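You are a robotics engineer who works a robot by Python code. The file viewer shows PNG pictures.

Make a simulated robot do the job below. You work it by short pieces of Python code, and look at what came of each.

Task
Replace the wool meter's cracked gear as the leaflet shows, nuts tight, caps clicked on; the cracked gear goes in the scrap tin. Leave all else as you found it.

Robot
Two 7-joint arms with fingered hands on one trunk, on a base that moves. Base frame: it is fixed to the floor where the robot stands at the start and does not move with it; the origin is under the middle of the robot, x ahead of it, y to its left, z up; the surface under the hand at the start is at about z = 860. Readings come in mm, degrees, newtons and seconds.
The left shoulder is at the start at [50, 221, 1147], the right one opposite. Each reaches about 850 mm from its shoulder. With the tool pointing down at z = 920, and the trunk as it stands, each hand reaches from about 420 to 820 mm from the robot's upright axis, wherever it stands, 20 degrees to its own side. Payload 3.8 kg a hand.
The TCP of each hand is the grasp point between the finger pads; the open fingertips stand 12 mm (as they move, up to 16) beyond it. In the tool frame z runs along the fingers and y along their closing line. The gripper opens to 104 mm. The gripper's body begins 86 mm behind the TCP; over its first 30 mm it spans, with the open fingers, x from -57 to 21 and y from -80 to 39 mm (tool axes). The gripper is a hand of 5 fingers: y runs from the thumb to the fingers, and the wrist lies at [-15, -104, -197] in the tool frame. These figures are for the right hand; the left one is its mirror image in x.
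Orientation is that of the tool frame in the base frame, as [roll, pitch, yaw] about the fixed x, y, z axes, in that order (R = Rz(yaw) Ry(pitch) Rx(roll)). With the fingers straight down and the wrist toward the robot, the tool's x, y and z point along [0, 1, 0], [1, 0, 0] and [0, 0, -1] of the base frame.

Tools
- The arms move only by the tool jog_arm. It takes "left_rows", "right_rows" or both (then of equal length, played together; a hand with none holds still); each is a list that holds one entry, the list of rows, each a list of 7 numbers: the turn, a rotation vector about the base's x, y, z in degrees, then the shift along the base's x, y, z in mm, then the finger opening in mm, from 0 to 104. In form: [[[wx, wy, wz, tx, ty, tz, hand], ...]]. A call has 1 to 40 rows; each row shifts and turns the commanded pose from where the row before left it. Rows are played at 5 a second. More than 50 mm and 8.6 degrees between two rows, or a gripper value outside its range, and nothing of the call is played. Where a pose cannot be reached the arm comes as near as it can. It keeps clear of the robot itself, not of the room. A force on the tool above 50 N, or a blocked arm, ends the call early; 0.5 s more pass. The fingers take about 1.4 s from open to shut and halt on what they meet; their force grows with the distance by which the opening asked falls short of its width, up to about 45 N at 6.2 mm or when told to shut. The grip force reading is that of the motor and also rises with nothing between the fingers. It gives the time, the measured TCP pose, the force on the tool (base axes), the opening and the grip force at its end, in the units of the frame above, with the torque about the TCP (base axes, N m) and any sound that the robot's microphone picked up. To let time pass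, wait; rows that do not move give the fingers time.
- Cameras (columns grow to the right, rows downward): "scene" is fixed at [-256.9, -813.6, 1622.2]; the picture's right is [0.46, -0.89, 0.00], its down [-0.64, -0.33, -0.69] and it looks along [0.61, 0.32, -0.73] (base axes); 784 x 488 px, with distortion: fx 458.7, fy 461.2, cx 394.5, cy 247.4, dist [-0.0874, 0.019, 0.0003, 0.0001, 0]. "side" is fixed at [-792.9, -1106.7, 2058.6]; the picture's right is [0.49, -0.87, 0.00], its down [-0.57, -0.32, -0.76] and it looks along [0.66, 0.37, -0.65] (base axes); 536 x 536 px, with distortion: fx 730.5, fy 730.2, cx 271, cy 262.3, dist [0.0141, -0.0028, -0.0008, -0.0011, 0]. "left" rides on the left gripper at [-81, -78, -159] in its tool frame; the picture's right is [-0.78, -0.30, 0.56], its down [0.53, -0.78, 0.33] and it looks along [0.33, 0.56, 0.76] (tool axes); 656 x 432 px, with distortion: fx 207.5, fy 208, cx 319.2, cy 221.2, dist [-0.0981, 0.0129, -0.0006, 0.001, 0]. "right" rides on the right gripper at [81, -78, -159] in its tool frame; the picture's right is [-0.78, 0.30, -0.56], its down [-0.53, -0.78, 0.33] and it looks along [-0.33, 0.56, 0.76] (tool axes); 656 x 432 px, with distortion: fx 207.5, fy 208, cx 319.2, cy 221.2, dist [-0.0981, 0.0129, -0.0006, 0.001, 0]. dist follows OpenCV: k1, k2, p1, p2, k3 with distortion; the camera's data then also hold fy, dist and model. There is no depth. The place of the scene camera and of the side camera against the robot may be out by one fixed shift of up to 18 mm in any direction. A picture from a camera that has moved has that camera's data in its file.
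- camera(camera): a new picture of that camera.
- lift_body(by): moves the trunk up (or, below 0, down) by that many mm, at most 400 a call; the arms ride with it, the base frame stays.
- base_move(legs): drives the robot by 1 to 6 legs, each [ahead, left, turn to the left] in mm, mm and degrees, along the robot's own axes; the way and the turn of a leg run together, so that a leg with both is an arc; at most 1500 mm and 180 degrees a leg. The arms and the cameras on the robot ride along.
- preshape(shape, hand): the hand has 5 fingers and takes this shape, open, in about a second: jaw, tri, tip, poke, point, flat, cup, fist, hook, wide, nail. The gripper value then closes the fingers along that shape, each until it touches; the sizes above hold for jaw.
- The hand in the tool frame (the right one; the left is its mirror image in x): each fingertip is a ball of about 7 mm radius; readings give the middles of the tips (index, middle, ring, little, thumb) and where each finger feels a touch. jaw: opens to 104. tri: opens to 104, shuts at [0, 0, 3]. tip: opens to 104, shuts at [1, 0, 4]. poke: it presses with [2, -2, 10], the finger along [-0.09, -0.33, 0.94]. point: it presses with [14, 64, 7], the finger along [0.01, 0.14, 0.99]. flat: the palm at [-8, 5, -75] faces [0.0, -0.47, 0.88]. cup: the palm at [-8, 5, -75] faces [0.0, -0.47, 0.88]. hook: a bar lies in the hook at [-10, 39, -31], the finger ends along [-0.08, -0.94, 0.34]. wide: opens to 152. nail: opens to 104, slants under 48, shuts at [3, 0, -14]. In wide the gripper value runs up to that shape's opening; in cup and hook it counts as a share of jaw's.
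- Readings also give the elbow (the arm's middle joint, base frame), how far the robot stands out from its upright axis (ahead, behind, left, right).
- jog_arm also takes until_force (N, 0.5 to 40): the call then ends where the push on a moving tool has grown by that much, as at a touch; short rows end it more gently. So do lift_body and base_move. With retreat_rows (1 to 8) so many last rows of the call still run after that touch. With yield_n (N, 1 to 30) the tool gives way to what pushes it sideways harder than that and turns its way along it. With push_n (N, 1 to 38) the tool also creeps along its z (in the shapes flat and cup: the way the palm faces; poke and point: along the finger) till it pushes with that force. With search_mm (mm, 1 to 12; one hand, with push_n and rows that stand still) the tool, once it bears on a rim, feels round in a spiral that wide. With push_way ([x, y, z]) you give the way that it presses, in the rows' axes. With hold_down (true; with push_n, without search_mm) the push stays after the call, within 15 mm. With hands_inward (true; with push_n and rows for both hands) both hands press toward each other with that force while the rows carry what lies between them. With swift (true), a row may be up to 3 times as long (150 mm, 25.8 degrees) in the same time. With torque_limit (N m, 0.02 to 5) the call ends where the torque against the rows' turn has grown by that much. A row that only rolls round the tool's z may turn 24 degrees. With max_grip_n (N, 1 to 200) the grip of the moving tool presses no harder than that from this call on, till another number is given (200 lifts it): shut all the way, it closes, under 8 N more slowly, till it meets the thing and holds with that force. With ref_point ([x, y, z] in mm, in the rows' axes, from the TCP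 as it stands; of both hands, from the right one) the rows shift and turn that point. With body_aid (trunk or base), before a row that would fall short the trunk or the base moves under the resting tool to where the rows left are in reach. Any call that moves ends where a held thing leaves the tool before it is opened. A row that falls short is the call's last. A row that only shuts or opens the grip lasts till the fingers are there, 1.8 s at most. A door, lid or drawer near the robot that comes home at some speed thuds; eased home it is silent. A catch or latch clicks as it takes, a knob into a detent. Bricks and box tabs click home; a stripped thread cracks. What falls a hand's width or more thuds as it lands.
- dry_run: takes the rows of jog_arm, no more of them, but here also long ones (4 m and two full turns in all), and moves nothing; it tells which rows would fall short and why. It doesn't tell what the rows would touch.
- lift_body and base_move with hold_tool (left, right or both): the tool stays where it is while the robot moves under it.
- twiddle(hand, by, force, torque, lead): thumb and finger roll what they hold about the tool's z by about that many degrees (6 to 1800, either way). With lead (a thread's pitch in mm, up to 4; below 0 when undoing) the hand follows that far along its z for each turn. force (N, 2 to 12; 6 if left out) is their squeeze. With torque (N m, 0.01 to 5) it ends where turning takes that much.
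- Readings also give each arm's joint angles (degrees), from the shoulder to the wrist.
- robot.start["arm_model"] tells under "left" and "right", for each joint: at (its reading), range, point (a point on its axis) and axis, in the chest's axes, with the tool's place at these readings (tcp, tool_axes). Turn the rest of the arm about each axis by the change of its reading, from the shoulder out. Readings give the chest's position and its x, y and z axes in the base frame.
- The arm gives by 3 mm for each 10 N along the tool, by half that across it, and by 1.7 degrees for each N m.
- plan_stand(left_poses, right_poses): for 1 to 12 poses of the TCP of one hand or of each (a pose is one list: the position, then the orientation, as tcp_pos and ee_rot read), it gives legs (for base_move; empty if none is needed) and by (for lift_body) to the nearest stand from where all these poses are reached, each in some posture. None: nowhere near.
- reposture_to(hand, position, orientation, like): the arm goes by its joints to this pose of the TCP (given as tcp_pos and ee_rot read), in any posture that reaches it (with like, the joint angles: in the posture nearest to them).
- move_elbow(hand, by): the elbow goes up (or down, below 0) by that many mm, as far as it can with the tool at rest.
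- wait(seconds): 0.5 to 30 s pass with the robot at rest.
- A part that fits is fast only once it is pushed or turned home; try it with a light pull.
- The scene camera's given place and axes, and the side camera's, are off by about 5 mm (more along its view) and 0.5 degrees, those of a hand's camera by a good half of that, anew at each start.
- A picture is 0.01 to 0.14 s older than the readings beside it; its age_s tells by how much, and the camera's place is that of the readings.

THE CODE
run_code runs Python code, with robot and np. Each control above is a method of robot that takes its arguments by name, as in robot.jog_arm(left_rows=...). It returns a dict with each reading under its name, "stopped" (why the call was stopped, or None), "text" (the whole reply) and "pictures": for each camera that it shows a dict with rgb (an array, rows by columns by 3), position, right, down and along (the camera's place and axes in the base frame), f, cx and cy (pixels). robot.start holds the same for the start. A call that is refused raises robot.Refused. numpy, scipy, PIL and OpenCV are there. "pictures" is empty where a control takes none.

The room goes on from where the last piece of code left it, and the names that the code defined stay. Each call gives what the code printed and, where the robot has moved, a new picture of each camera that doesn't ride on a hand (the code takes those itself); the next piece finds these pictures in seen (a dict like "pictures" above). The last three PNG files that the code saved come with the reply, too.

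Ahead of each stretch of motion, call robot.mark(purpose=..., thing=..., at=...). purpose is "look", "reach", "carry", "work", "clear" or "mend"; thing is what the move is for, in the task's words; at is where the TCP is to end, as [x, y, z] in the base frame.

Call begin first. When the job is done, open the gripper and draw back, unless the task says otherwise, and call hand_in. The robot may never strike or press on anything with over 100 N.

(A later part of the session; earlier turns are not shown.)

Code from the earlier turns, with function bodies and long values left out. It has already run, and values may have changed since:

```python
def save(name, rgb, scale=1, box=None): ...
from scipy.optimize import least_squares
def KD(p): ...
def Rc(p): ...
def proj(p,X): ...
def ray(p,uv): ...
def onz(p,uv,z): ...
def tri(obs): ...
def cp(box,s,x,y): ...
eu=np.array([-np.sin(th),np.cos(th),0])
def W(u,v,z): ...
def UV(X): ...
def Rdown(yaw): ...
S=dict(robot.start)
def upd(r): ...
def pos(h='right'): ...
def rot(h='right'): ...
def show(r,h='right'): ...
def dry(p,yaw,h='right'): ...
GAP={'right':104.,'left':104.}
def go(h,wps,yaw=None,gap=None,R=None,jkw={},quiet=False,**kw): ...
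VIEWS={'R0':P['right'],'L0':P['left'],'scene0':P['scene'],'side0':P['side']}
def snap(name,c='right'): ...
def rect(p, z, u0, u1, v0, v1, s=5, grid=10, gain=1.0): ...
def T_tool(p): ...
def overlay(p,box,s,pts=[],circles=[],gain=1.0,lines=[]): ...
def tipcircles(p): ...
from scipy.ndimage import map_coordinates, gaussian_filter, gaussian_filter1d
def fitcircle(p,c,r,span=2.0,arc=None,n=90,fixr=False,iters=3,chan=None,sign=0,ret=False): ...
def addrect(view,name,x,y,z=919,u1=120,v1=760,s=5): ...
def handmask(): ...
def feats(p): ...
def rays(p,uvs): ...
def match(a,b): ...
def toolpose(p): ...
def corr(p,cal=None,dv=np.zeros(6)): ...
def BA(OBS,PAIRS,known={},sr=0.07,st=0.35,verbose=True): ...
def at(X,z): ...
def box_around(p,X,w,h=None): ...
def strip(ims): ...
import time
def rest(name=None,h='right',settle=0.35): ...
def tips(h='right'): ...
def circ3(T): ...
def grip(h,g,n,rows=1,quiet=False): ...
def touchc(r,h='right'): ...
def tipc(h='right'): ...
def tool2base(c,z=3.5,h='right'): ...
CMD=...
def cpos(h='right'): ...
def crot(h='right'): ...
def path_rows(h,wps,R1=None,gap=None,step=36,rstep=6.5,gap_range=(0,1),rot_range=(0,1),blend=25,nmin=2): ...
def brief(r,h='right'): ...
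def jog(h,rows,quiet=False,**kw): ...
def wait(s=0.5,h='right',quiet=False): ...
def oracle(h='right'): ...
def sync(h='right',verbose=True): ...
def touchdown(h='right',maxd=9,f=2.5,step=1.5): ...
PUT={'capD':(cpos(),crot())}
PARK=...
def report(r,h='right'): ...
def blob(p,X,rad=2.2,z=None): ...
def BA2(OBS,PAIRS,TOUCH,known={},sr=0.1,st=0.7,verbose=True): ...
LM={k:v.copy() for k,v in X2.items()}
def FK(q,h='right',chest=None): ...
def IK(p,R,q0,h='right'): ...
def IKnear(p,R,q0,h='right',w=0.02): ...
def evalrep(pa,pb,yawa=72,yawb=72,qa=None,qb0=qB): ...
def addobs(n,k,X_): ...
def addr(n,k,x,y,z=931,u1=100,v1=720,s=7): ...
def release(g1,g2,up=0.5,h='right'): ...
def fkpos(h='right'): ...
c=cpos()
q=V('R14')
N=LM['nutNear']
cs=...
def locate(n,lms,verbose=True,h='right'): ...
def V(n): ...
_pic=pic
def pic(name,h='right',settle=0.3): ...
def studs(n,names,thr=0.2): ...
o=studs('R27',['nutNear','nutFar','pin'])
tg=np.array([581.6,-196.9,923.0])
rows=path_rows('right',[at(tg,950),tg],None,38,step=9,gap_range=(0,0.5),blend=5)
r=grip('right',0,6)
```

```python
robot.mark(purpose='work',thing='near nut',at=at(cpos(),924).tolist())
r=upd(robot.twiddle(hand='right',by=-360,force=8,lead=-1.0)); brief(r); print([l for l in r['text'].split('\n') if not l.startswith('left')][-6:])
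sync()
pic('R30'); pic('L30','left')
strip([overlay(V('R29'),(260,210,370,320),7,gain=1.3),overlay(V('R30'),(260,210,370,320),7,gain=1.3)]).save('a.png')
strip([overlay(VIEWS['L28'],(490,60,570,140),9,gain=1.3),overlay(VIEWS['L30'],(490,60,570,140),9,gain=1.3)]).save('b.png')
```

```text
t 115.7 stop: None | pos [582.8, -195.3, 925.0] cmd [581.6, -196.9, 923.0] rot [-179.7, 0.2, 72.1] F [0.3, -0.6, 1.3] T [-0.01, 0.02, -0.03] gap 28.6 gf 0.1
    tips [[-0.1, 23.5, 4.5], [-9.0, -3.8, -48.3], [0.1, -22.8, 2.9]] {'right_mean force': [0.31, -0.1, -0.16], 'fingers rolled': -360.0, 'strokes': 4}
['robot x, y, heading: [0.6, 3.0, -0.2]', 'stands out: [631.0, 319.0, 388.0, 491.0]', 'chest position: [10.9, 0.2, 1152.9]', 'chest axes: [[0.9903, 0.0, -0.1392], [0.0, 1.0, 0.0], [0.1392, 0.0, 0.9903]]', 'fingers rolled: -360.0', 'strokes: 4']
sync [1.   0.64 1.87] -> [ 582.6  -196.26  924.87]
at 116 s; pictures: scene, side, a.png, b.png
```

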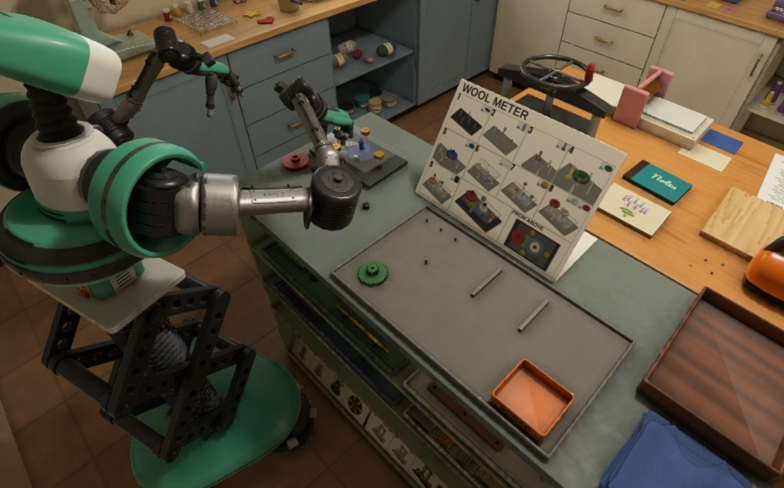

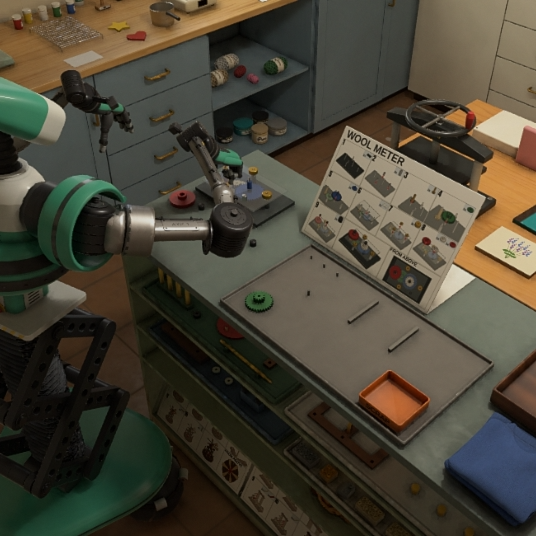

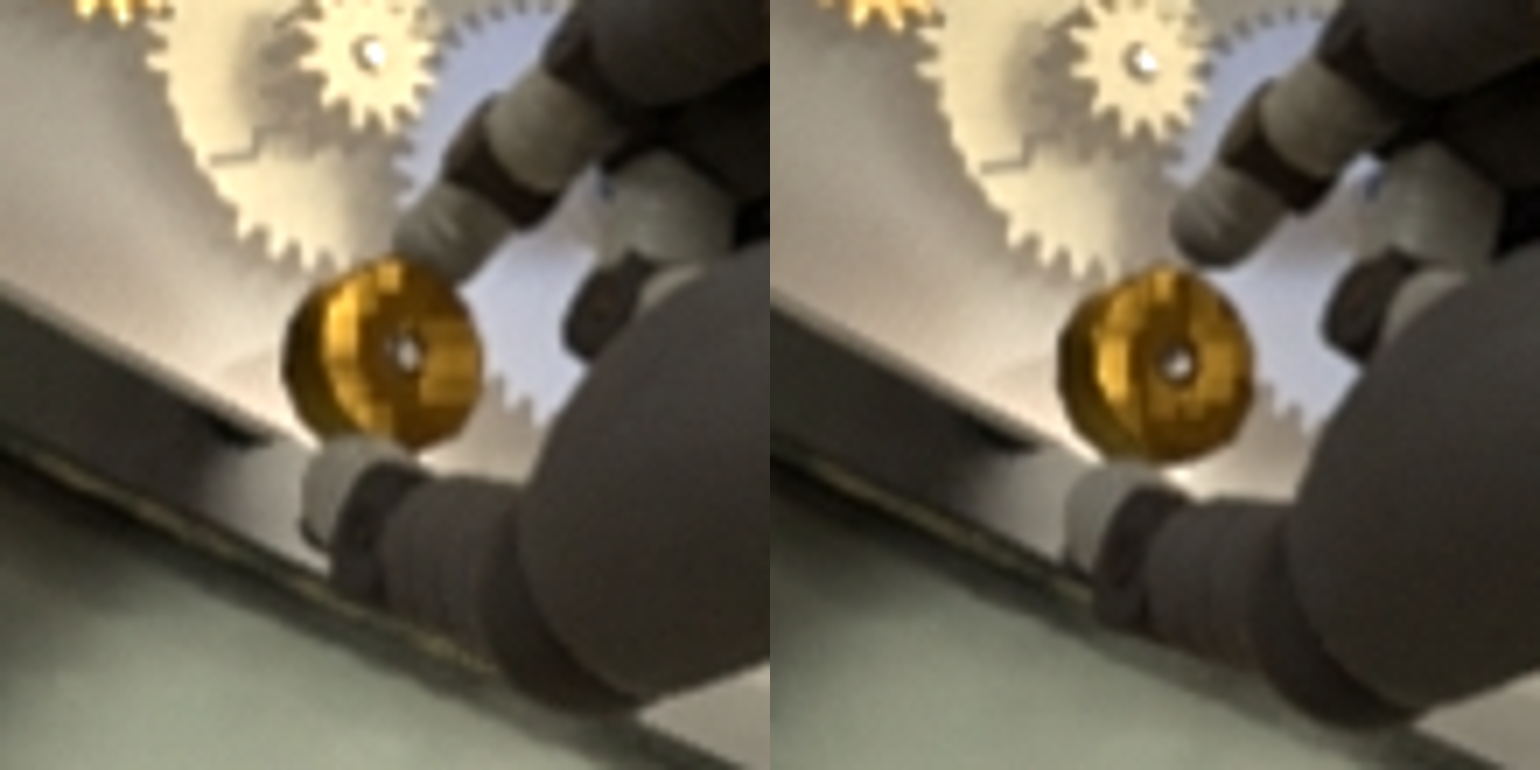

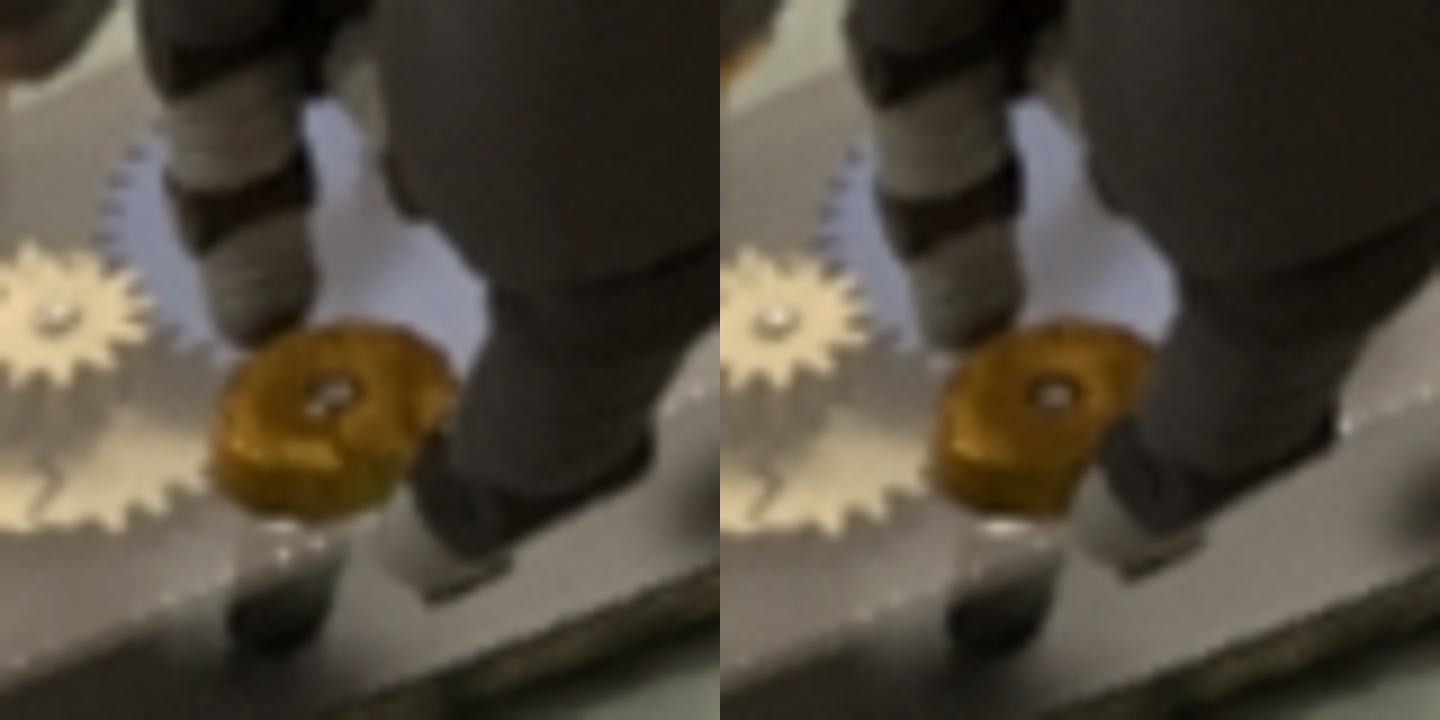

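```python
def brassmask(p):
    a=np.asarray(p['rgb']).astype(float); return (a[...,0]-a[...,2])/(a.sum(2)+10)
def shift(a,b,box,fn=None,maxs=6):
    fn=fn or (lambda p: np.asarray(p['rgb']).astype(float).mean(2))
    A=fn(a); B=fn(b); ys,xs=np.mgrid[box[1]:box[3],box[0]:box[2]]
    T=A[ys,xs]; T=(T-T.mean())/T.std()
    def f(d):
        Q=map_coordinates(B,[ys+d[1],xs+d[0]],order=1); return ((Q-Q.mean())/Q.std()-T).ravel()
    best=min(((np.sum(f((x,y))**2),x,y) for x in range(-maxs,maxs+1) for y in range(-maxs,maxs+1)))
    s=least_squares(f,np.array(best[1:],float)+0.1,diff_step=None,loss='soft_l1'); return s.x,np.sqrt(np.mean(s.fun**2))
print('nut',shift(VIEWS['L28'],VIEWS['L30'],(511,93,530,121),brassmask))
print('ref',shift(VIEWS['L28'],VIEWS['L30'],(440,80,505,125)))
print('px per mm up',proj(VIEWS['L30'],at(LM['nutNear'],925))-proj(VIEWS['L30'],at(LM['nutNear'],924)))
```

```text
nut (array([-0.3 , -0.12]), np.float64(0.23319152410110486))
ref (array([-0.08,  0.42]), np.float64(0.15754004614991504))
px per mm up [[ 0.16 -0.63]]
at 116 s; pictures: none, as the robot has not moved
```

```python
robot.mark(purpose='work',thing='near nut',at=at(cpos(),929).tolist())
r=upd(robot.twiddle(hand='right',by=-1800,force=8,lead=-0.9)); brief(r); print([l for l in r['text'].split('\n') if not l.startswith('left')][-4:])
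GAP['right']=0 if r['right_grasp_force']>1 else 30
sync()
pic('R31'); pic('L31','left')
strip([overlay(V('R30'),(260,210,370,320),7,gain=1.3),overlay(V('R31'),(260,210,370,320),7,gain=1.3)]).save('a.png')
strip([overlay(VIEWS['L28'],(490,60,570,140),9,gain=1.3),overlay(VIEWS['L31'],(490,60,570,140),9,gain=1.3)]).save('b.png')
print('nut',shift(VIEWS['L28'],VIEWS['L31'],(511,93,530,121),brassmask,10)); print('ref',shift(VIEWS['L28'],VIEWS['L31'],(440,80,505,125)))
```

```text
t 182.5 stop: None | pos [583.4, -197.1, 927.0] cmd [582.6, -196.3, 924.9] rot [179.4, -0.4, -157.9] F [-0.6, 0.0, 1.1] T [-0.04, 0.01, -0.01] gap 30.7 gf 0.0
    tips [[0.2, 21.9, 3.5], [-8.8, -3.7, -45.7], [1.4, -22.9, 3.4]] {'right_mean force': [-0.31, 0.1, -0.15], 'fingers rolled': -850.0, 'strokes': 6}
['chest position: [10.9, 0.2, 1152.9]', 'chest axes: [[0.9903, 0.0, -0.1393], [0.0, 1.0, 0.0], [0.1393, 0.0, 0.9903]]', 'fingers rolled: -850.0', 'strokes: 6']
sync [23.24 13.06  2.92] -> [ 605.85 -183.2   927.79]
nut (array([10.51, -1.47]), np.float64(0.8113739170147775))
ref (array([-0.32,  0.78]), np.float64(0.9312521559291825))
at 183 s; pictures: scene, side, a.png, b.png
```

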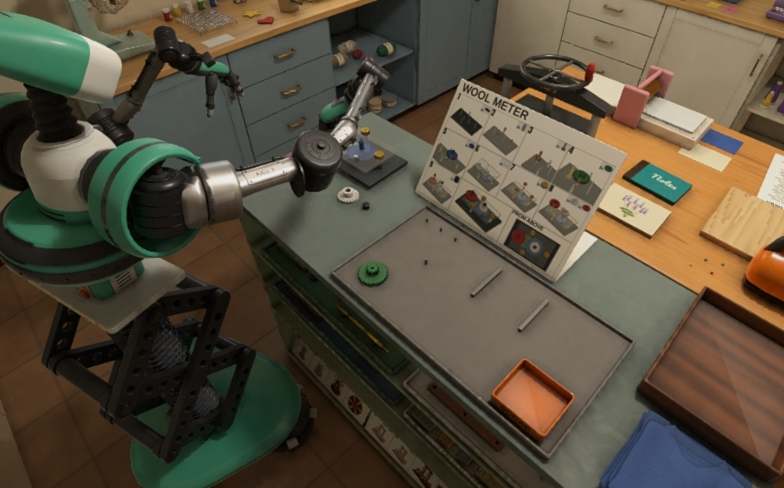

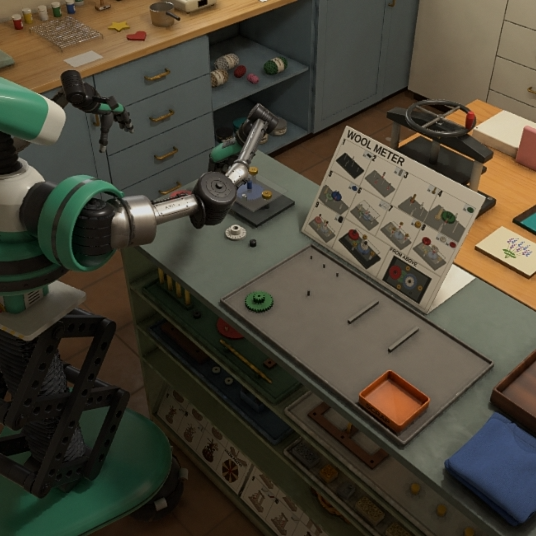

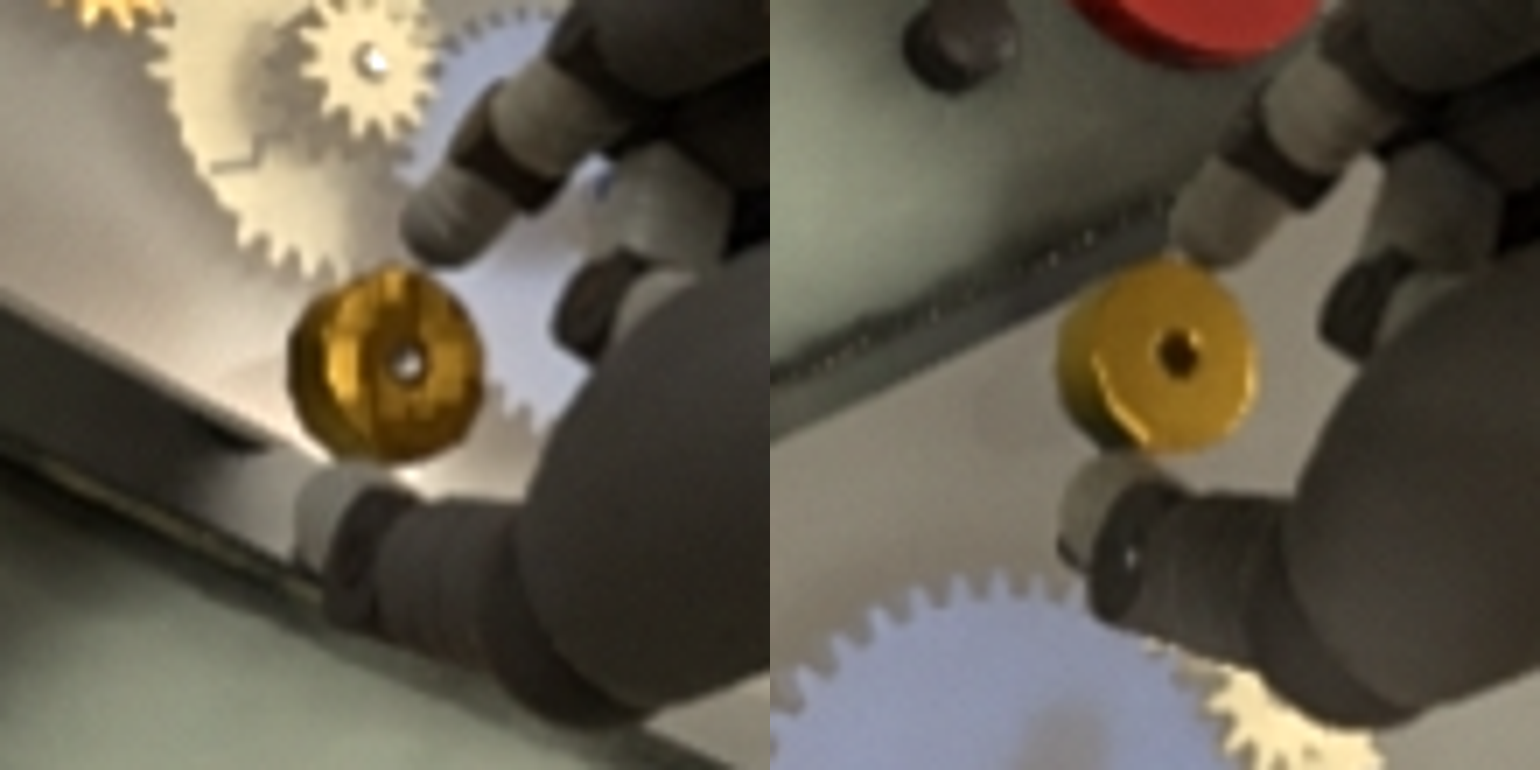

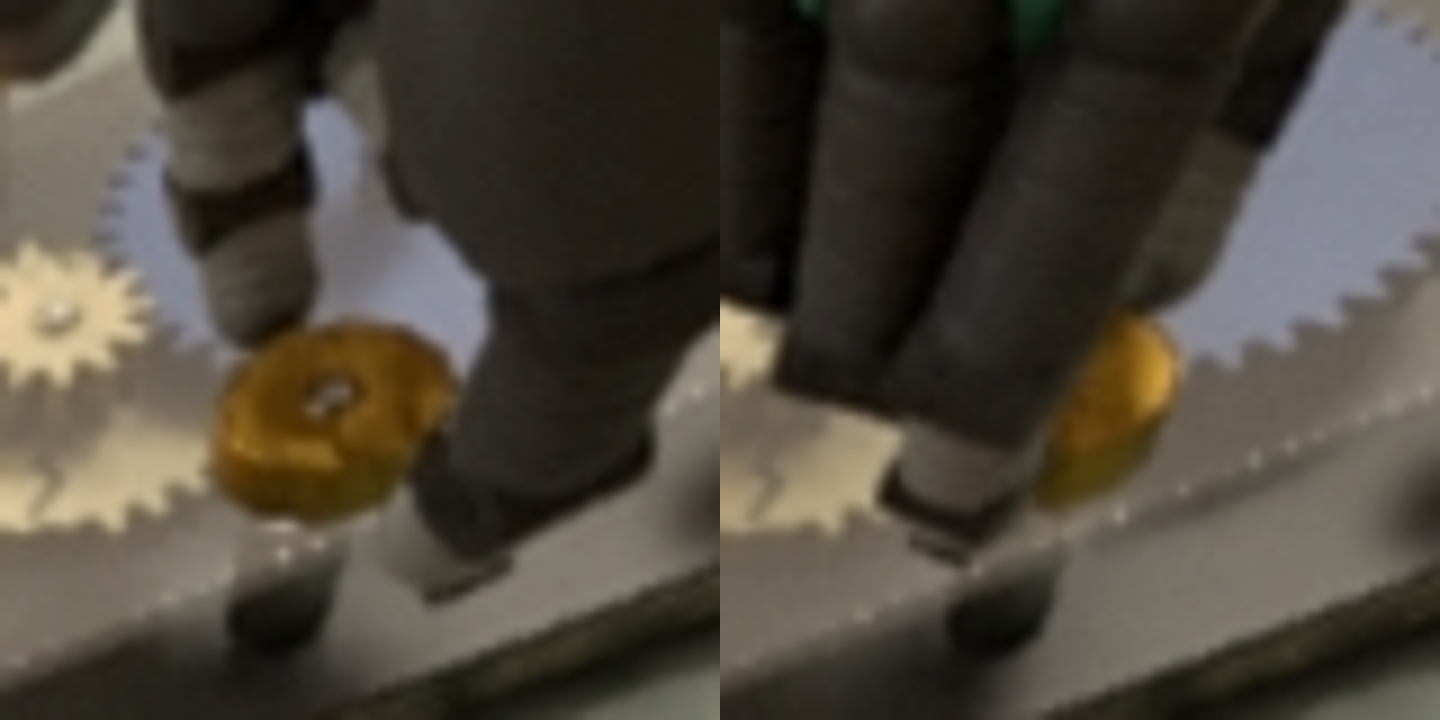

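```python
def syncR(h='right'):
    CMD[h][1]=rot(h); return sync(h)
syncR()
print(S['right_joint angles'],S['right_elbow'])
for k,obs in {'leafTL':[('scene0',(462.5,78)),('R14',(511,42)),('R0',(479,156))],'leafBL':[('scene0',(415.5,192)),('R0',(338,252)),('side0',(301.5,231))],'leafTR':[('scene0',(627,153.5)),('R14',(595,227))]}.items():
    X_,e=tri([(V(n),np.array(uv,float)) for n,uv in obs]); print(k,X_,UV(X_),e)
t0=time.time()
robot.mark(purpose='work',thing='near nut',at=at(cpos(),930).tolist())
r=upd(robot.twiddle(hand='right',by=-720,force=8,lead=-0.9)); brief(r); print([l for l in r['text'].split('\n') if not l.startswith('left')][-4:]); print('wall',time.time()-t0)
GAP['right']=0 if r['right_grasp_force']>1 else 30
syncR()
pic('R32'); pic('L32','left')
strip([overlay(V('R31'),(260,210,370,320),7,gain=1.3),overlay(V('R32'),(260,210,370,320),7,gain=1.3)]).save('a.png')
strip([overlay(VIEWS['L28'],(490,60,570,140),9,gain=1.3),overlay(VIEWS['L32'],(490,60,570,140),9,gain=1.3)]).save('b.png')
```

```text
sync [-22.55 -12.74   0.14] -> [ 583.3  -195.94  927.93]
[83.1, 28.5, -59.3, 46.9, 102.2, -101.5, -92.2] [315.0, -341.4, 1095.3]
leafTL [ 711.02 -491.89 1128.69] [-248.1   828.22 1128.69] [[0.1, 0.3], [0.1, -1.2], [0.2, 0.4]]
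leafBL [ 570.09 -443.45  868.03] [-245.58  679.22  868.03] [[-1.2, 1.5], [0.1, -0.1], [1.2, -1.4]]
leafTR [ 572.34 -878.79 1129.84] [-658.92  815.89 1129.84] [[-0.2, 1.4], [1.3, -1.1]]
t 214.1 stop: it has come off its thread and is still held | pos [582.6, -196.0, 933.5] cmd [583.3, -195.9, 927.9] rot [179.4, -0.3, -158.1] F [-0.5, -0.2, 0.0] T [0.02, 0.01, -0.01] gap 23.1 gf 7.6
    tips [[1.1, 15.9, 4.1], [-8.1, -3.2, -58.0], [0.2, -18.9, 2.1]] {'right_touch': [[1.4, 11.6, 3.5], None, None, None, [-1.1, -13.3, 1.9]], 'fingers rolled': -360.0, 'strokes': 3}
['chest axes: [[0.9903, 0.0, -0.1393], [0.0, 1.0, 0.0], [0.1393, 0.0, 0.9903]]', 'fingers rolled: -360.0', 'strokes: 3', 'stopped: it has come off its thread and is still held']
wall 54.256404638290405
sync [-0.98  0.56  5.98] -> [ 582.32 -195.38  933.91]
at 214 s; pictures: scene, side, a.png, b.png
```

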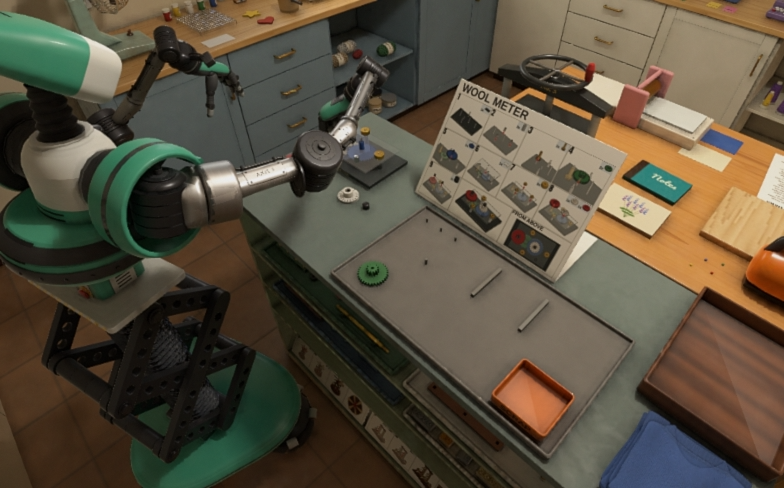

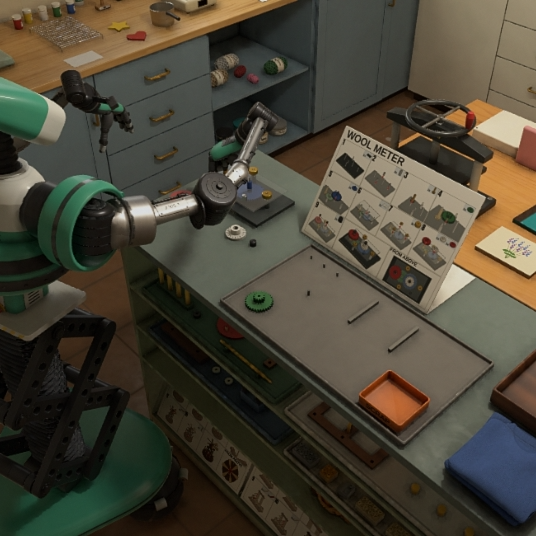

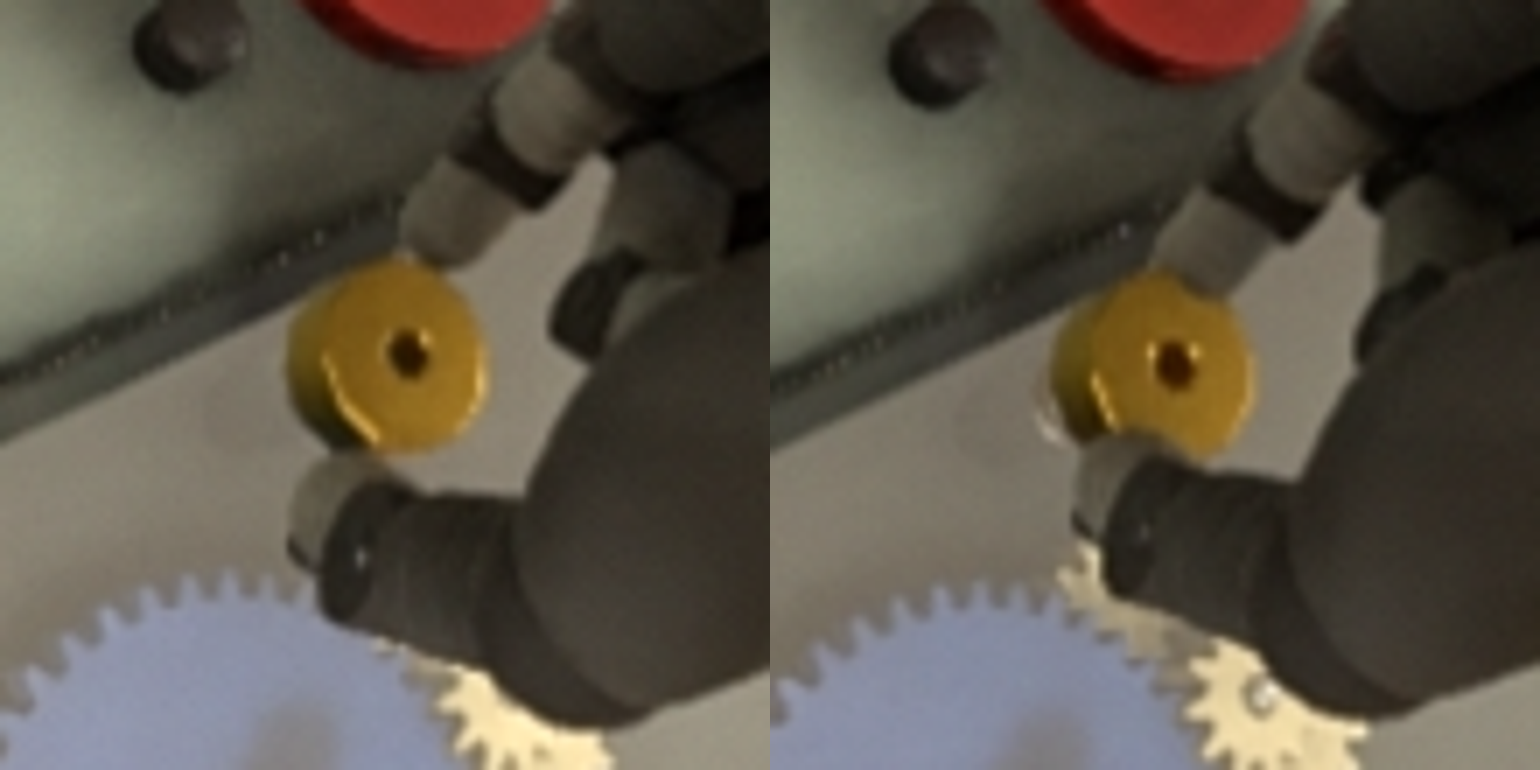

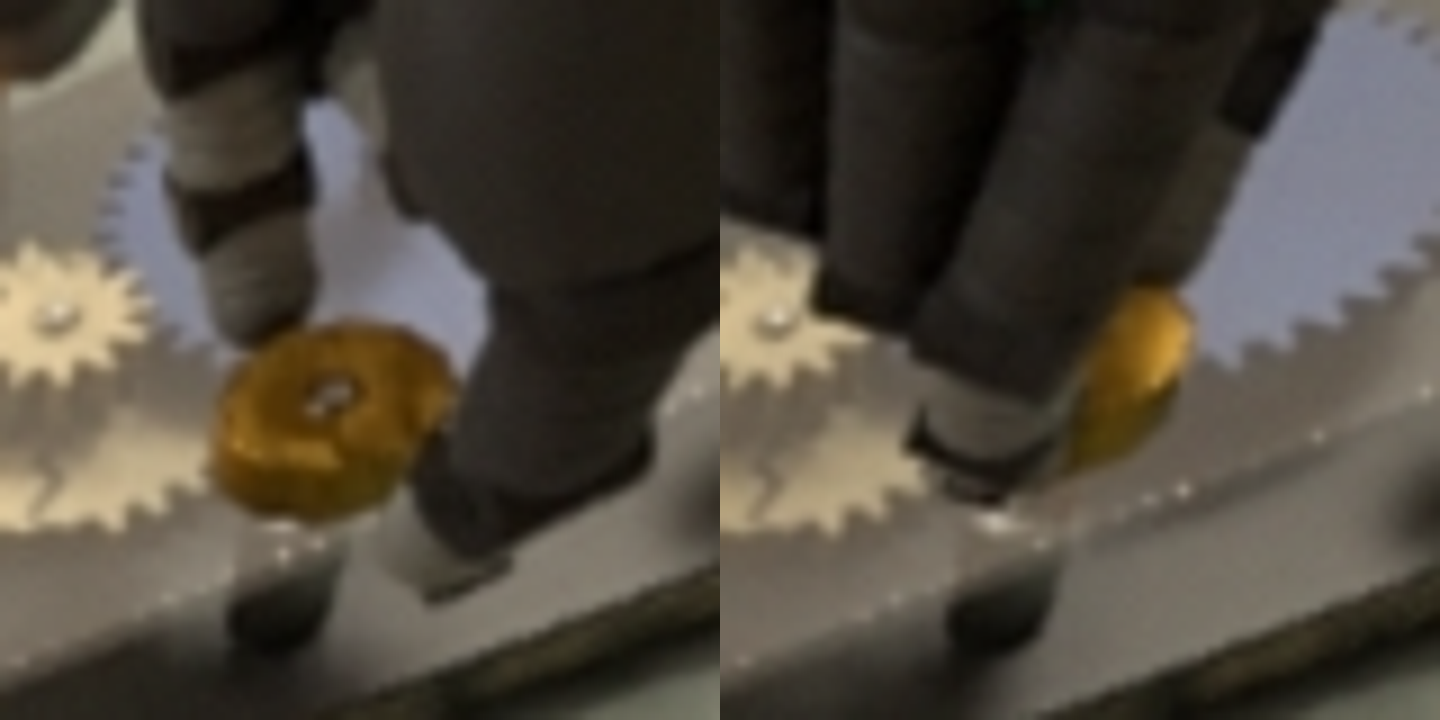

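```python
PARK.update({'nutNear':W(-45,553,0),'nutFar':W(-5,490,0),'nutRight':W(-85,488,0)})
tg=at(PARK['nutNear'],884)
robot.mark(purpose='carry',thing='near nut',at=at(tg,876).tolist())
c=cpos()
r=go('right',[at(c,950)],step=9); pic('R33',settle=0.1); pic('L33','left',0)
if not r['stopped']:
    r=go('right',[at(tg,952),tg],yaw=125,blend=35,step=20,rstep=8,rot_range=(0,0.9))
    pic('R34'); pic('L34','left',0)
strip([overlay(V('R33'),(260,210,370,320),7,gain=1.3),overlay(V('R34'),(260,210,370,320),7,gain=1.3)]).save('a.png')
strip([overlay(VIEWS['L33'],(490,50,570,130),9,gain=1.5),overlay(VIEWS['L34'],box_around(VIEWS['L34'],cpos(),80),9,gain=1.5)]).save('b.png')
```

```text
t 215.0 stop: None | pos [582.2, -194.5, 948.5] cmd [582.3, -195.4, 950.0] rot [179.4, -0.3, -158.1] F [0.6, -1.1, -0.7] T [-0.01, 0.0, -0.01] gap 21.5 gf 6.5
    tips [[0.3, 16.1, 3.9], [-8.1, -3.2, -58.0], [0.8, -18.8, 3.7]] {'right_touch': [[0.6, 11.5, 3.7], None, None, None, [-0.5, -13.9, 3.4]]}
t 218.9 stop: None | pos [512.0, -212.4, 883.3] cmd [512.0, -213.7, 884.0] rot [179.6, 0.2, 125.1] F [-0.6, -0.2, 0.8] T [0.0, 0.0, 0.0] gap 19.8 gf 5.2
    tips [[0.3, 16.1, 3.9], [-8.1, -3.2, -58.0], [-0.2, -19.5, 2.6]] {'right_touch': [[0.9, 10.8, 3.5], None, None, None, [-1.7, -14.3, 3.3]]}
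at 219 s; pictures: scene, side, a.png, b.png
```

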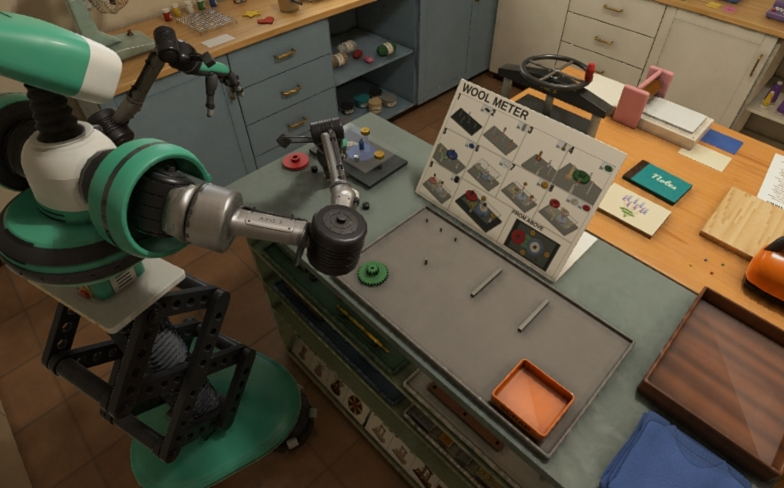

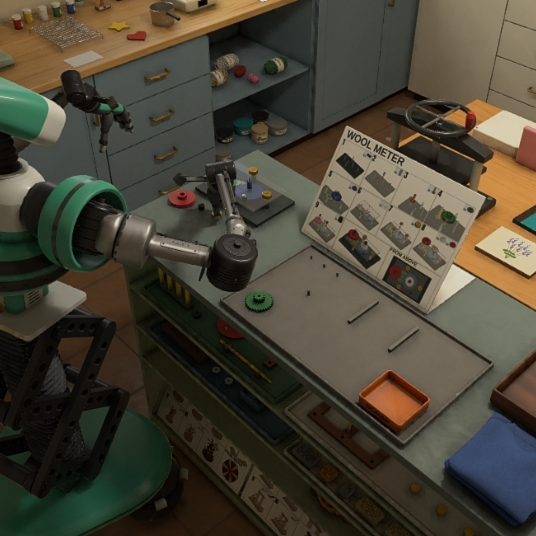

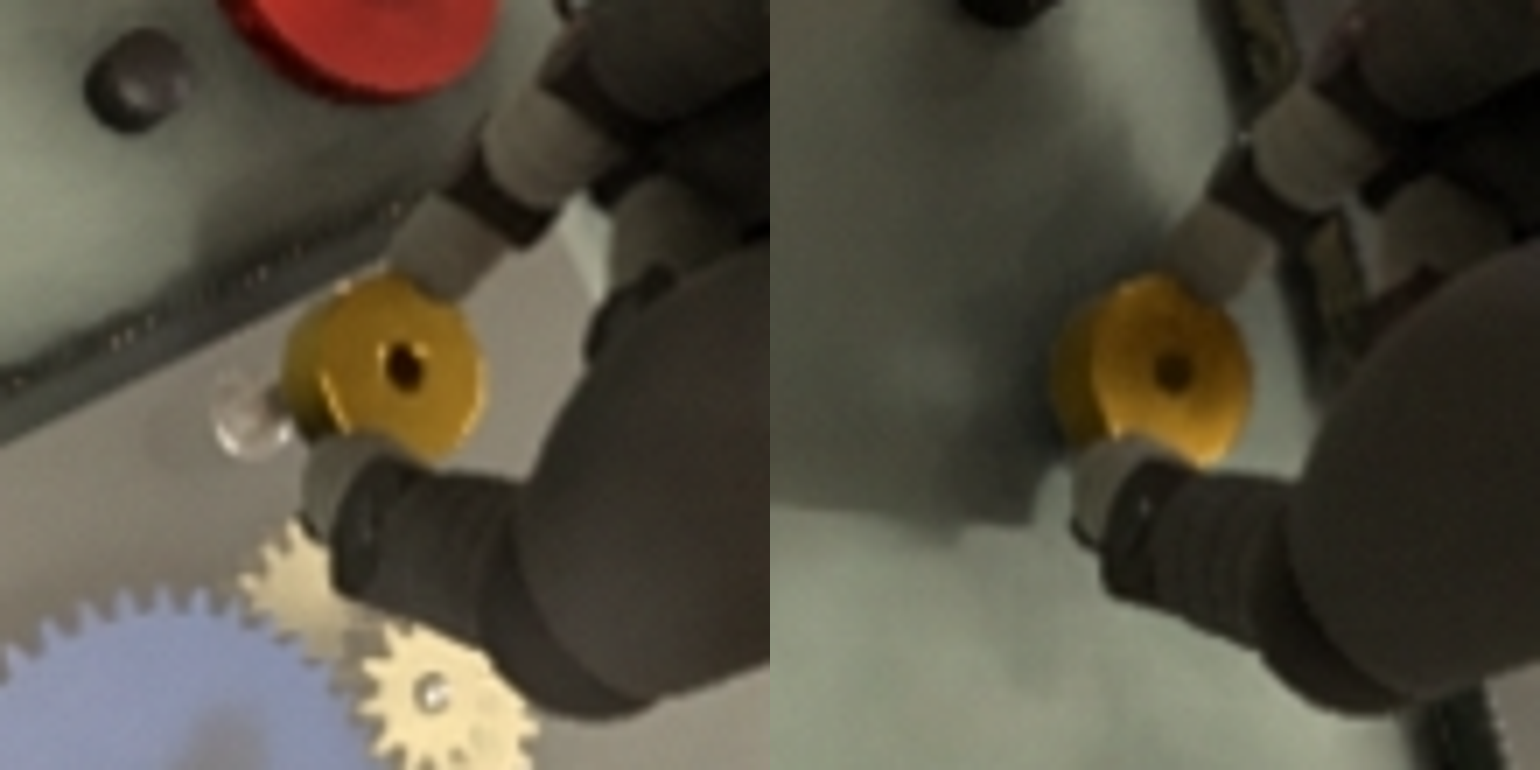

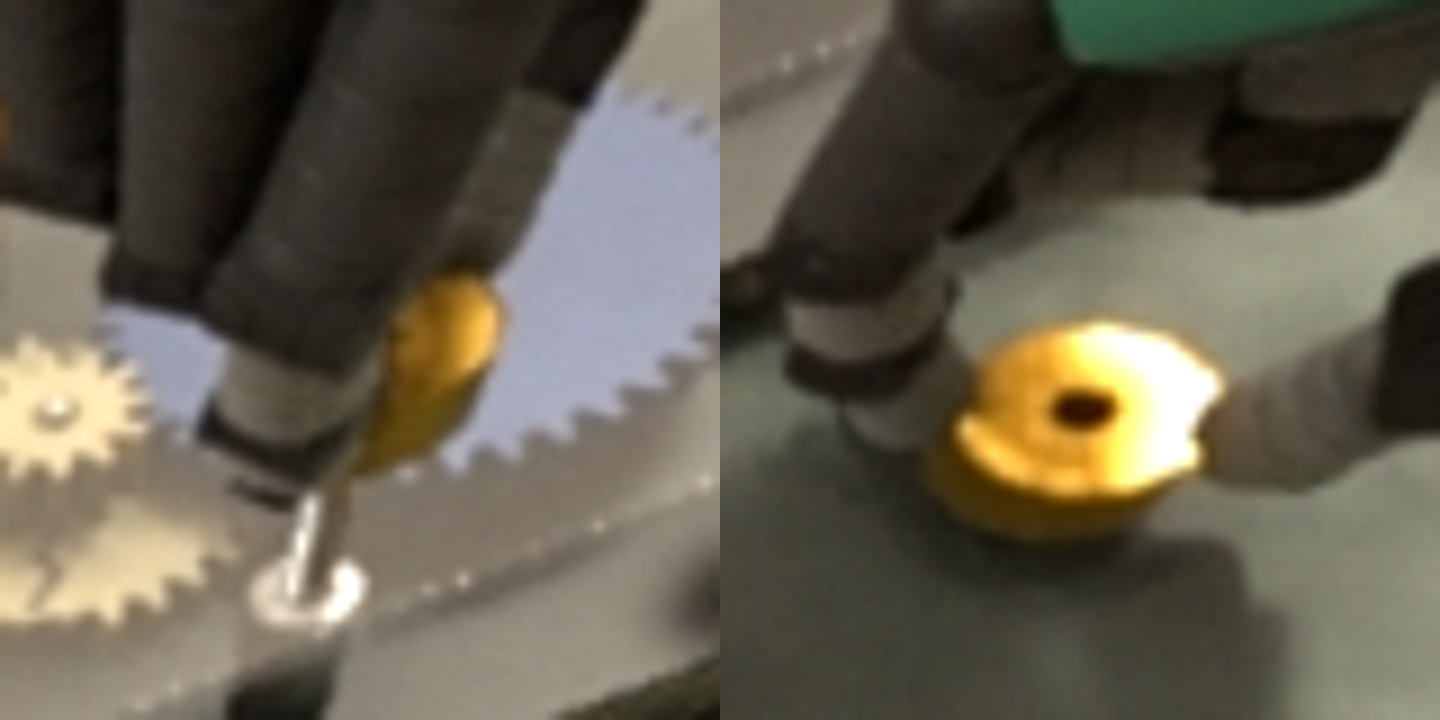

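```python
r=touchdown(maxd=14,f=2.0); pic('R35'); PUT['nutNear']=(cpos(),crot())
overlay(V('R35'),(260,210,370,320),7,gain=1.3).save('a.png')
```

```text
t 220.8 stop: stopped in row 7 (right hand): the force on the tool changed by as much as was asked; the commanded pose now lies on the row's line, as far along as the tool got | pos [512.4, -214.7, 877.6] cmd [512.0, -213.7, 869.0] rot [179.6, 0.2, 125.1] F [0.6, -0.4, 0.3] T [0.02, -0.02, -0.01] gap 21.2 gf 5.8
    tips [[0.3, 16.1, 3.9], [-8.1, -3.2, -58.0], [-1.2, -20.5, 1.7]] {'right_touch': [[-0.5, 10.4, 3.3], None, None, None, [-1.5, -14.6, 1.8]], 'stopped in row 7 (right hand)': "the force on the tool changed by as much as was asked; the commanded pose now lies on the row's line, as far along as the tool got"}
sync [ 0.02 -0.2   7.74] -> [ 512.05 -213.88  876.74]
at 221 s; pictures: scene, side, a.png
```

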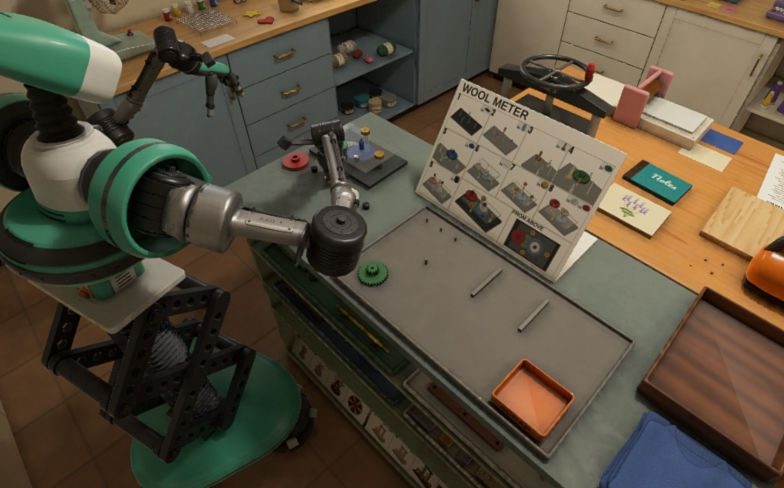

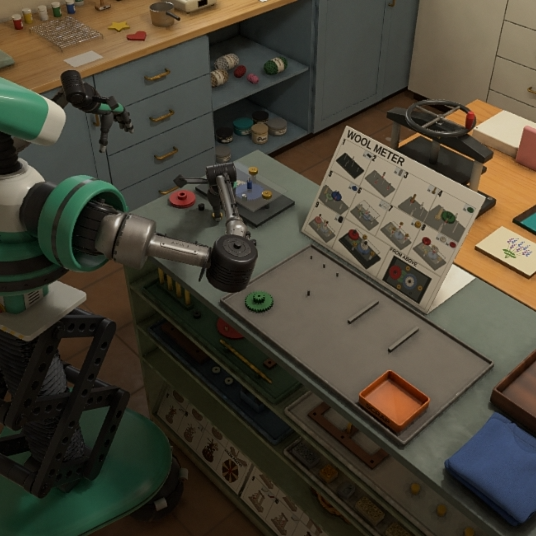

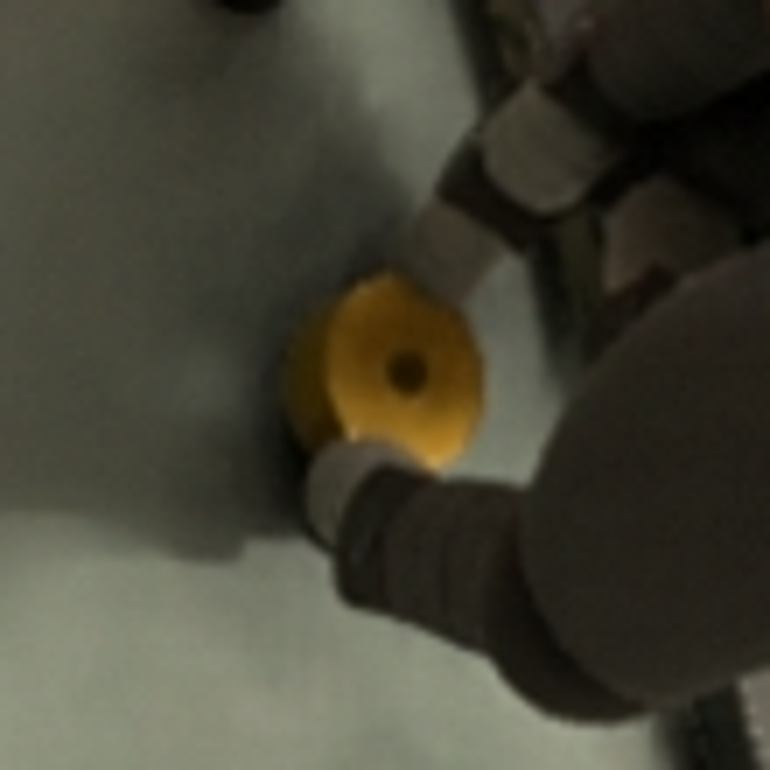

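```python
robot.mark(purpose='clear',thing='near nut',at=at(cpos(),905).tolist())
release(28,38,up=0.5)
tg=at(LM['nutFar'],922.2)-1.1*eu
robot.mark(purpose='reach',thing='far nut',at=tg.tolist())
c=cpos()
r=go('right',[at(c,975),at(tg,978),at(tg,945)],yaw=72,blend=[50,28],step=30,rstep=8,rot_range=(0.08,0.9))
pic('R36'); o=studs('R36',['nutFar','pin']); 
c,rr,qq=fitcircle(V('R36'),LM['nutFar'],13.2,2.0); print(c-LM['nutFar'],rr,qq)
locate('R36',[])
c,rr,qq=fitcircle(V('R36'),LM['nutFar'],13.2,2.0); print(c-LM['nutFar'],rr,qq)
overlay(V('R36'),(220,180,400,360),6,gain=1.2,circles=[(LM['nutFar'],13.2),(at(LM['nutFar'],913),13.2),(LM['pinR'],2.5),(LM['pinD'],2.5),(LM['pin'],2.5),(LM['nutNear'],2.5)]).save('a.png')
pic('L36','left'); save('b.png',VIEWS['L36']['rgb'],4,(400,0,656,260))
```

```text
t 225.6 stop: None | pos [687.8, -226.9, 943.4] cmd [687.7, -226.8, 945.0] rot [179.8, -0.1, 72.1] F [-0.1, -0.3, 0.3] T [0.03, 0.0, -0.01] gap 38.1 gf 0.1
    tips [[0.3, 26.6, 3.9], [-8.7, -4.3, -48.4], [0.4, -25.4, 3.2]] {}
   nutFar [ 0.27 -0.55] 0.21
   pin [ 0.38 -0.68] 0.13
[ 0.39 -0.52  0.  ] 13.01745227347885 0.7777777777777778
R36 true tcp [ 687.86 -226.67  944.33] cmd [ 687.66 -226.85  945.  ] err [ 0.2   0.18 -0.67] res []
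[-0.06 -0.36  0.  ] 13.006057161754265 0.8
at 226 s; pictures: scene, side, a.png, b.png
```

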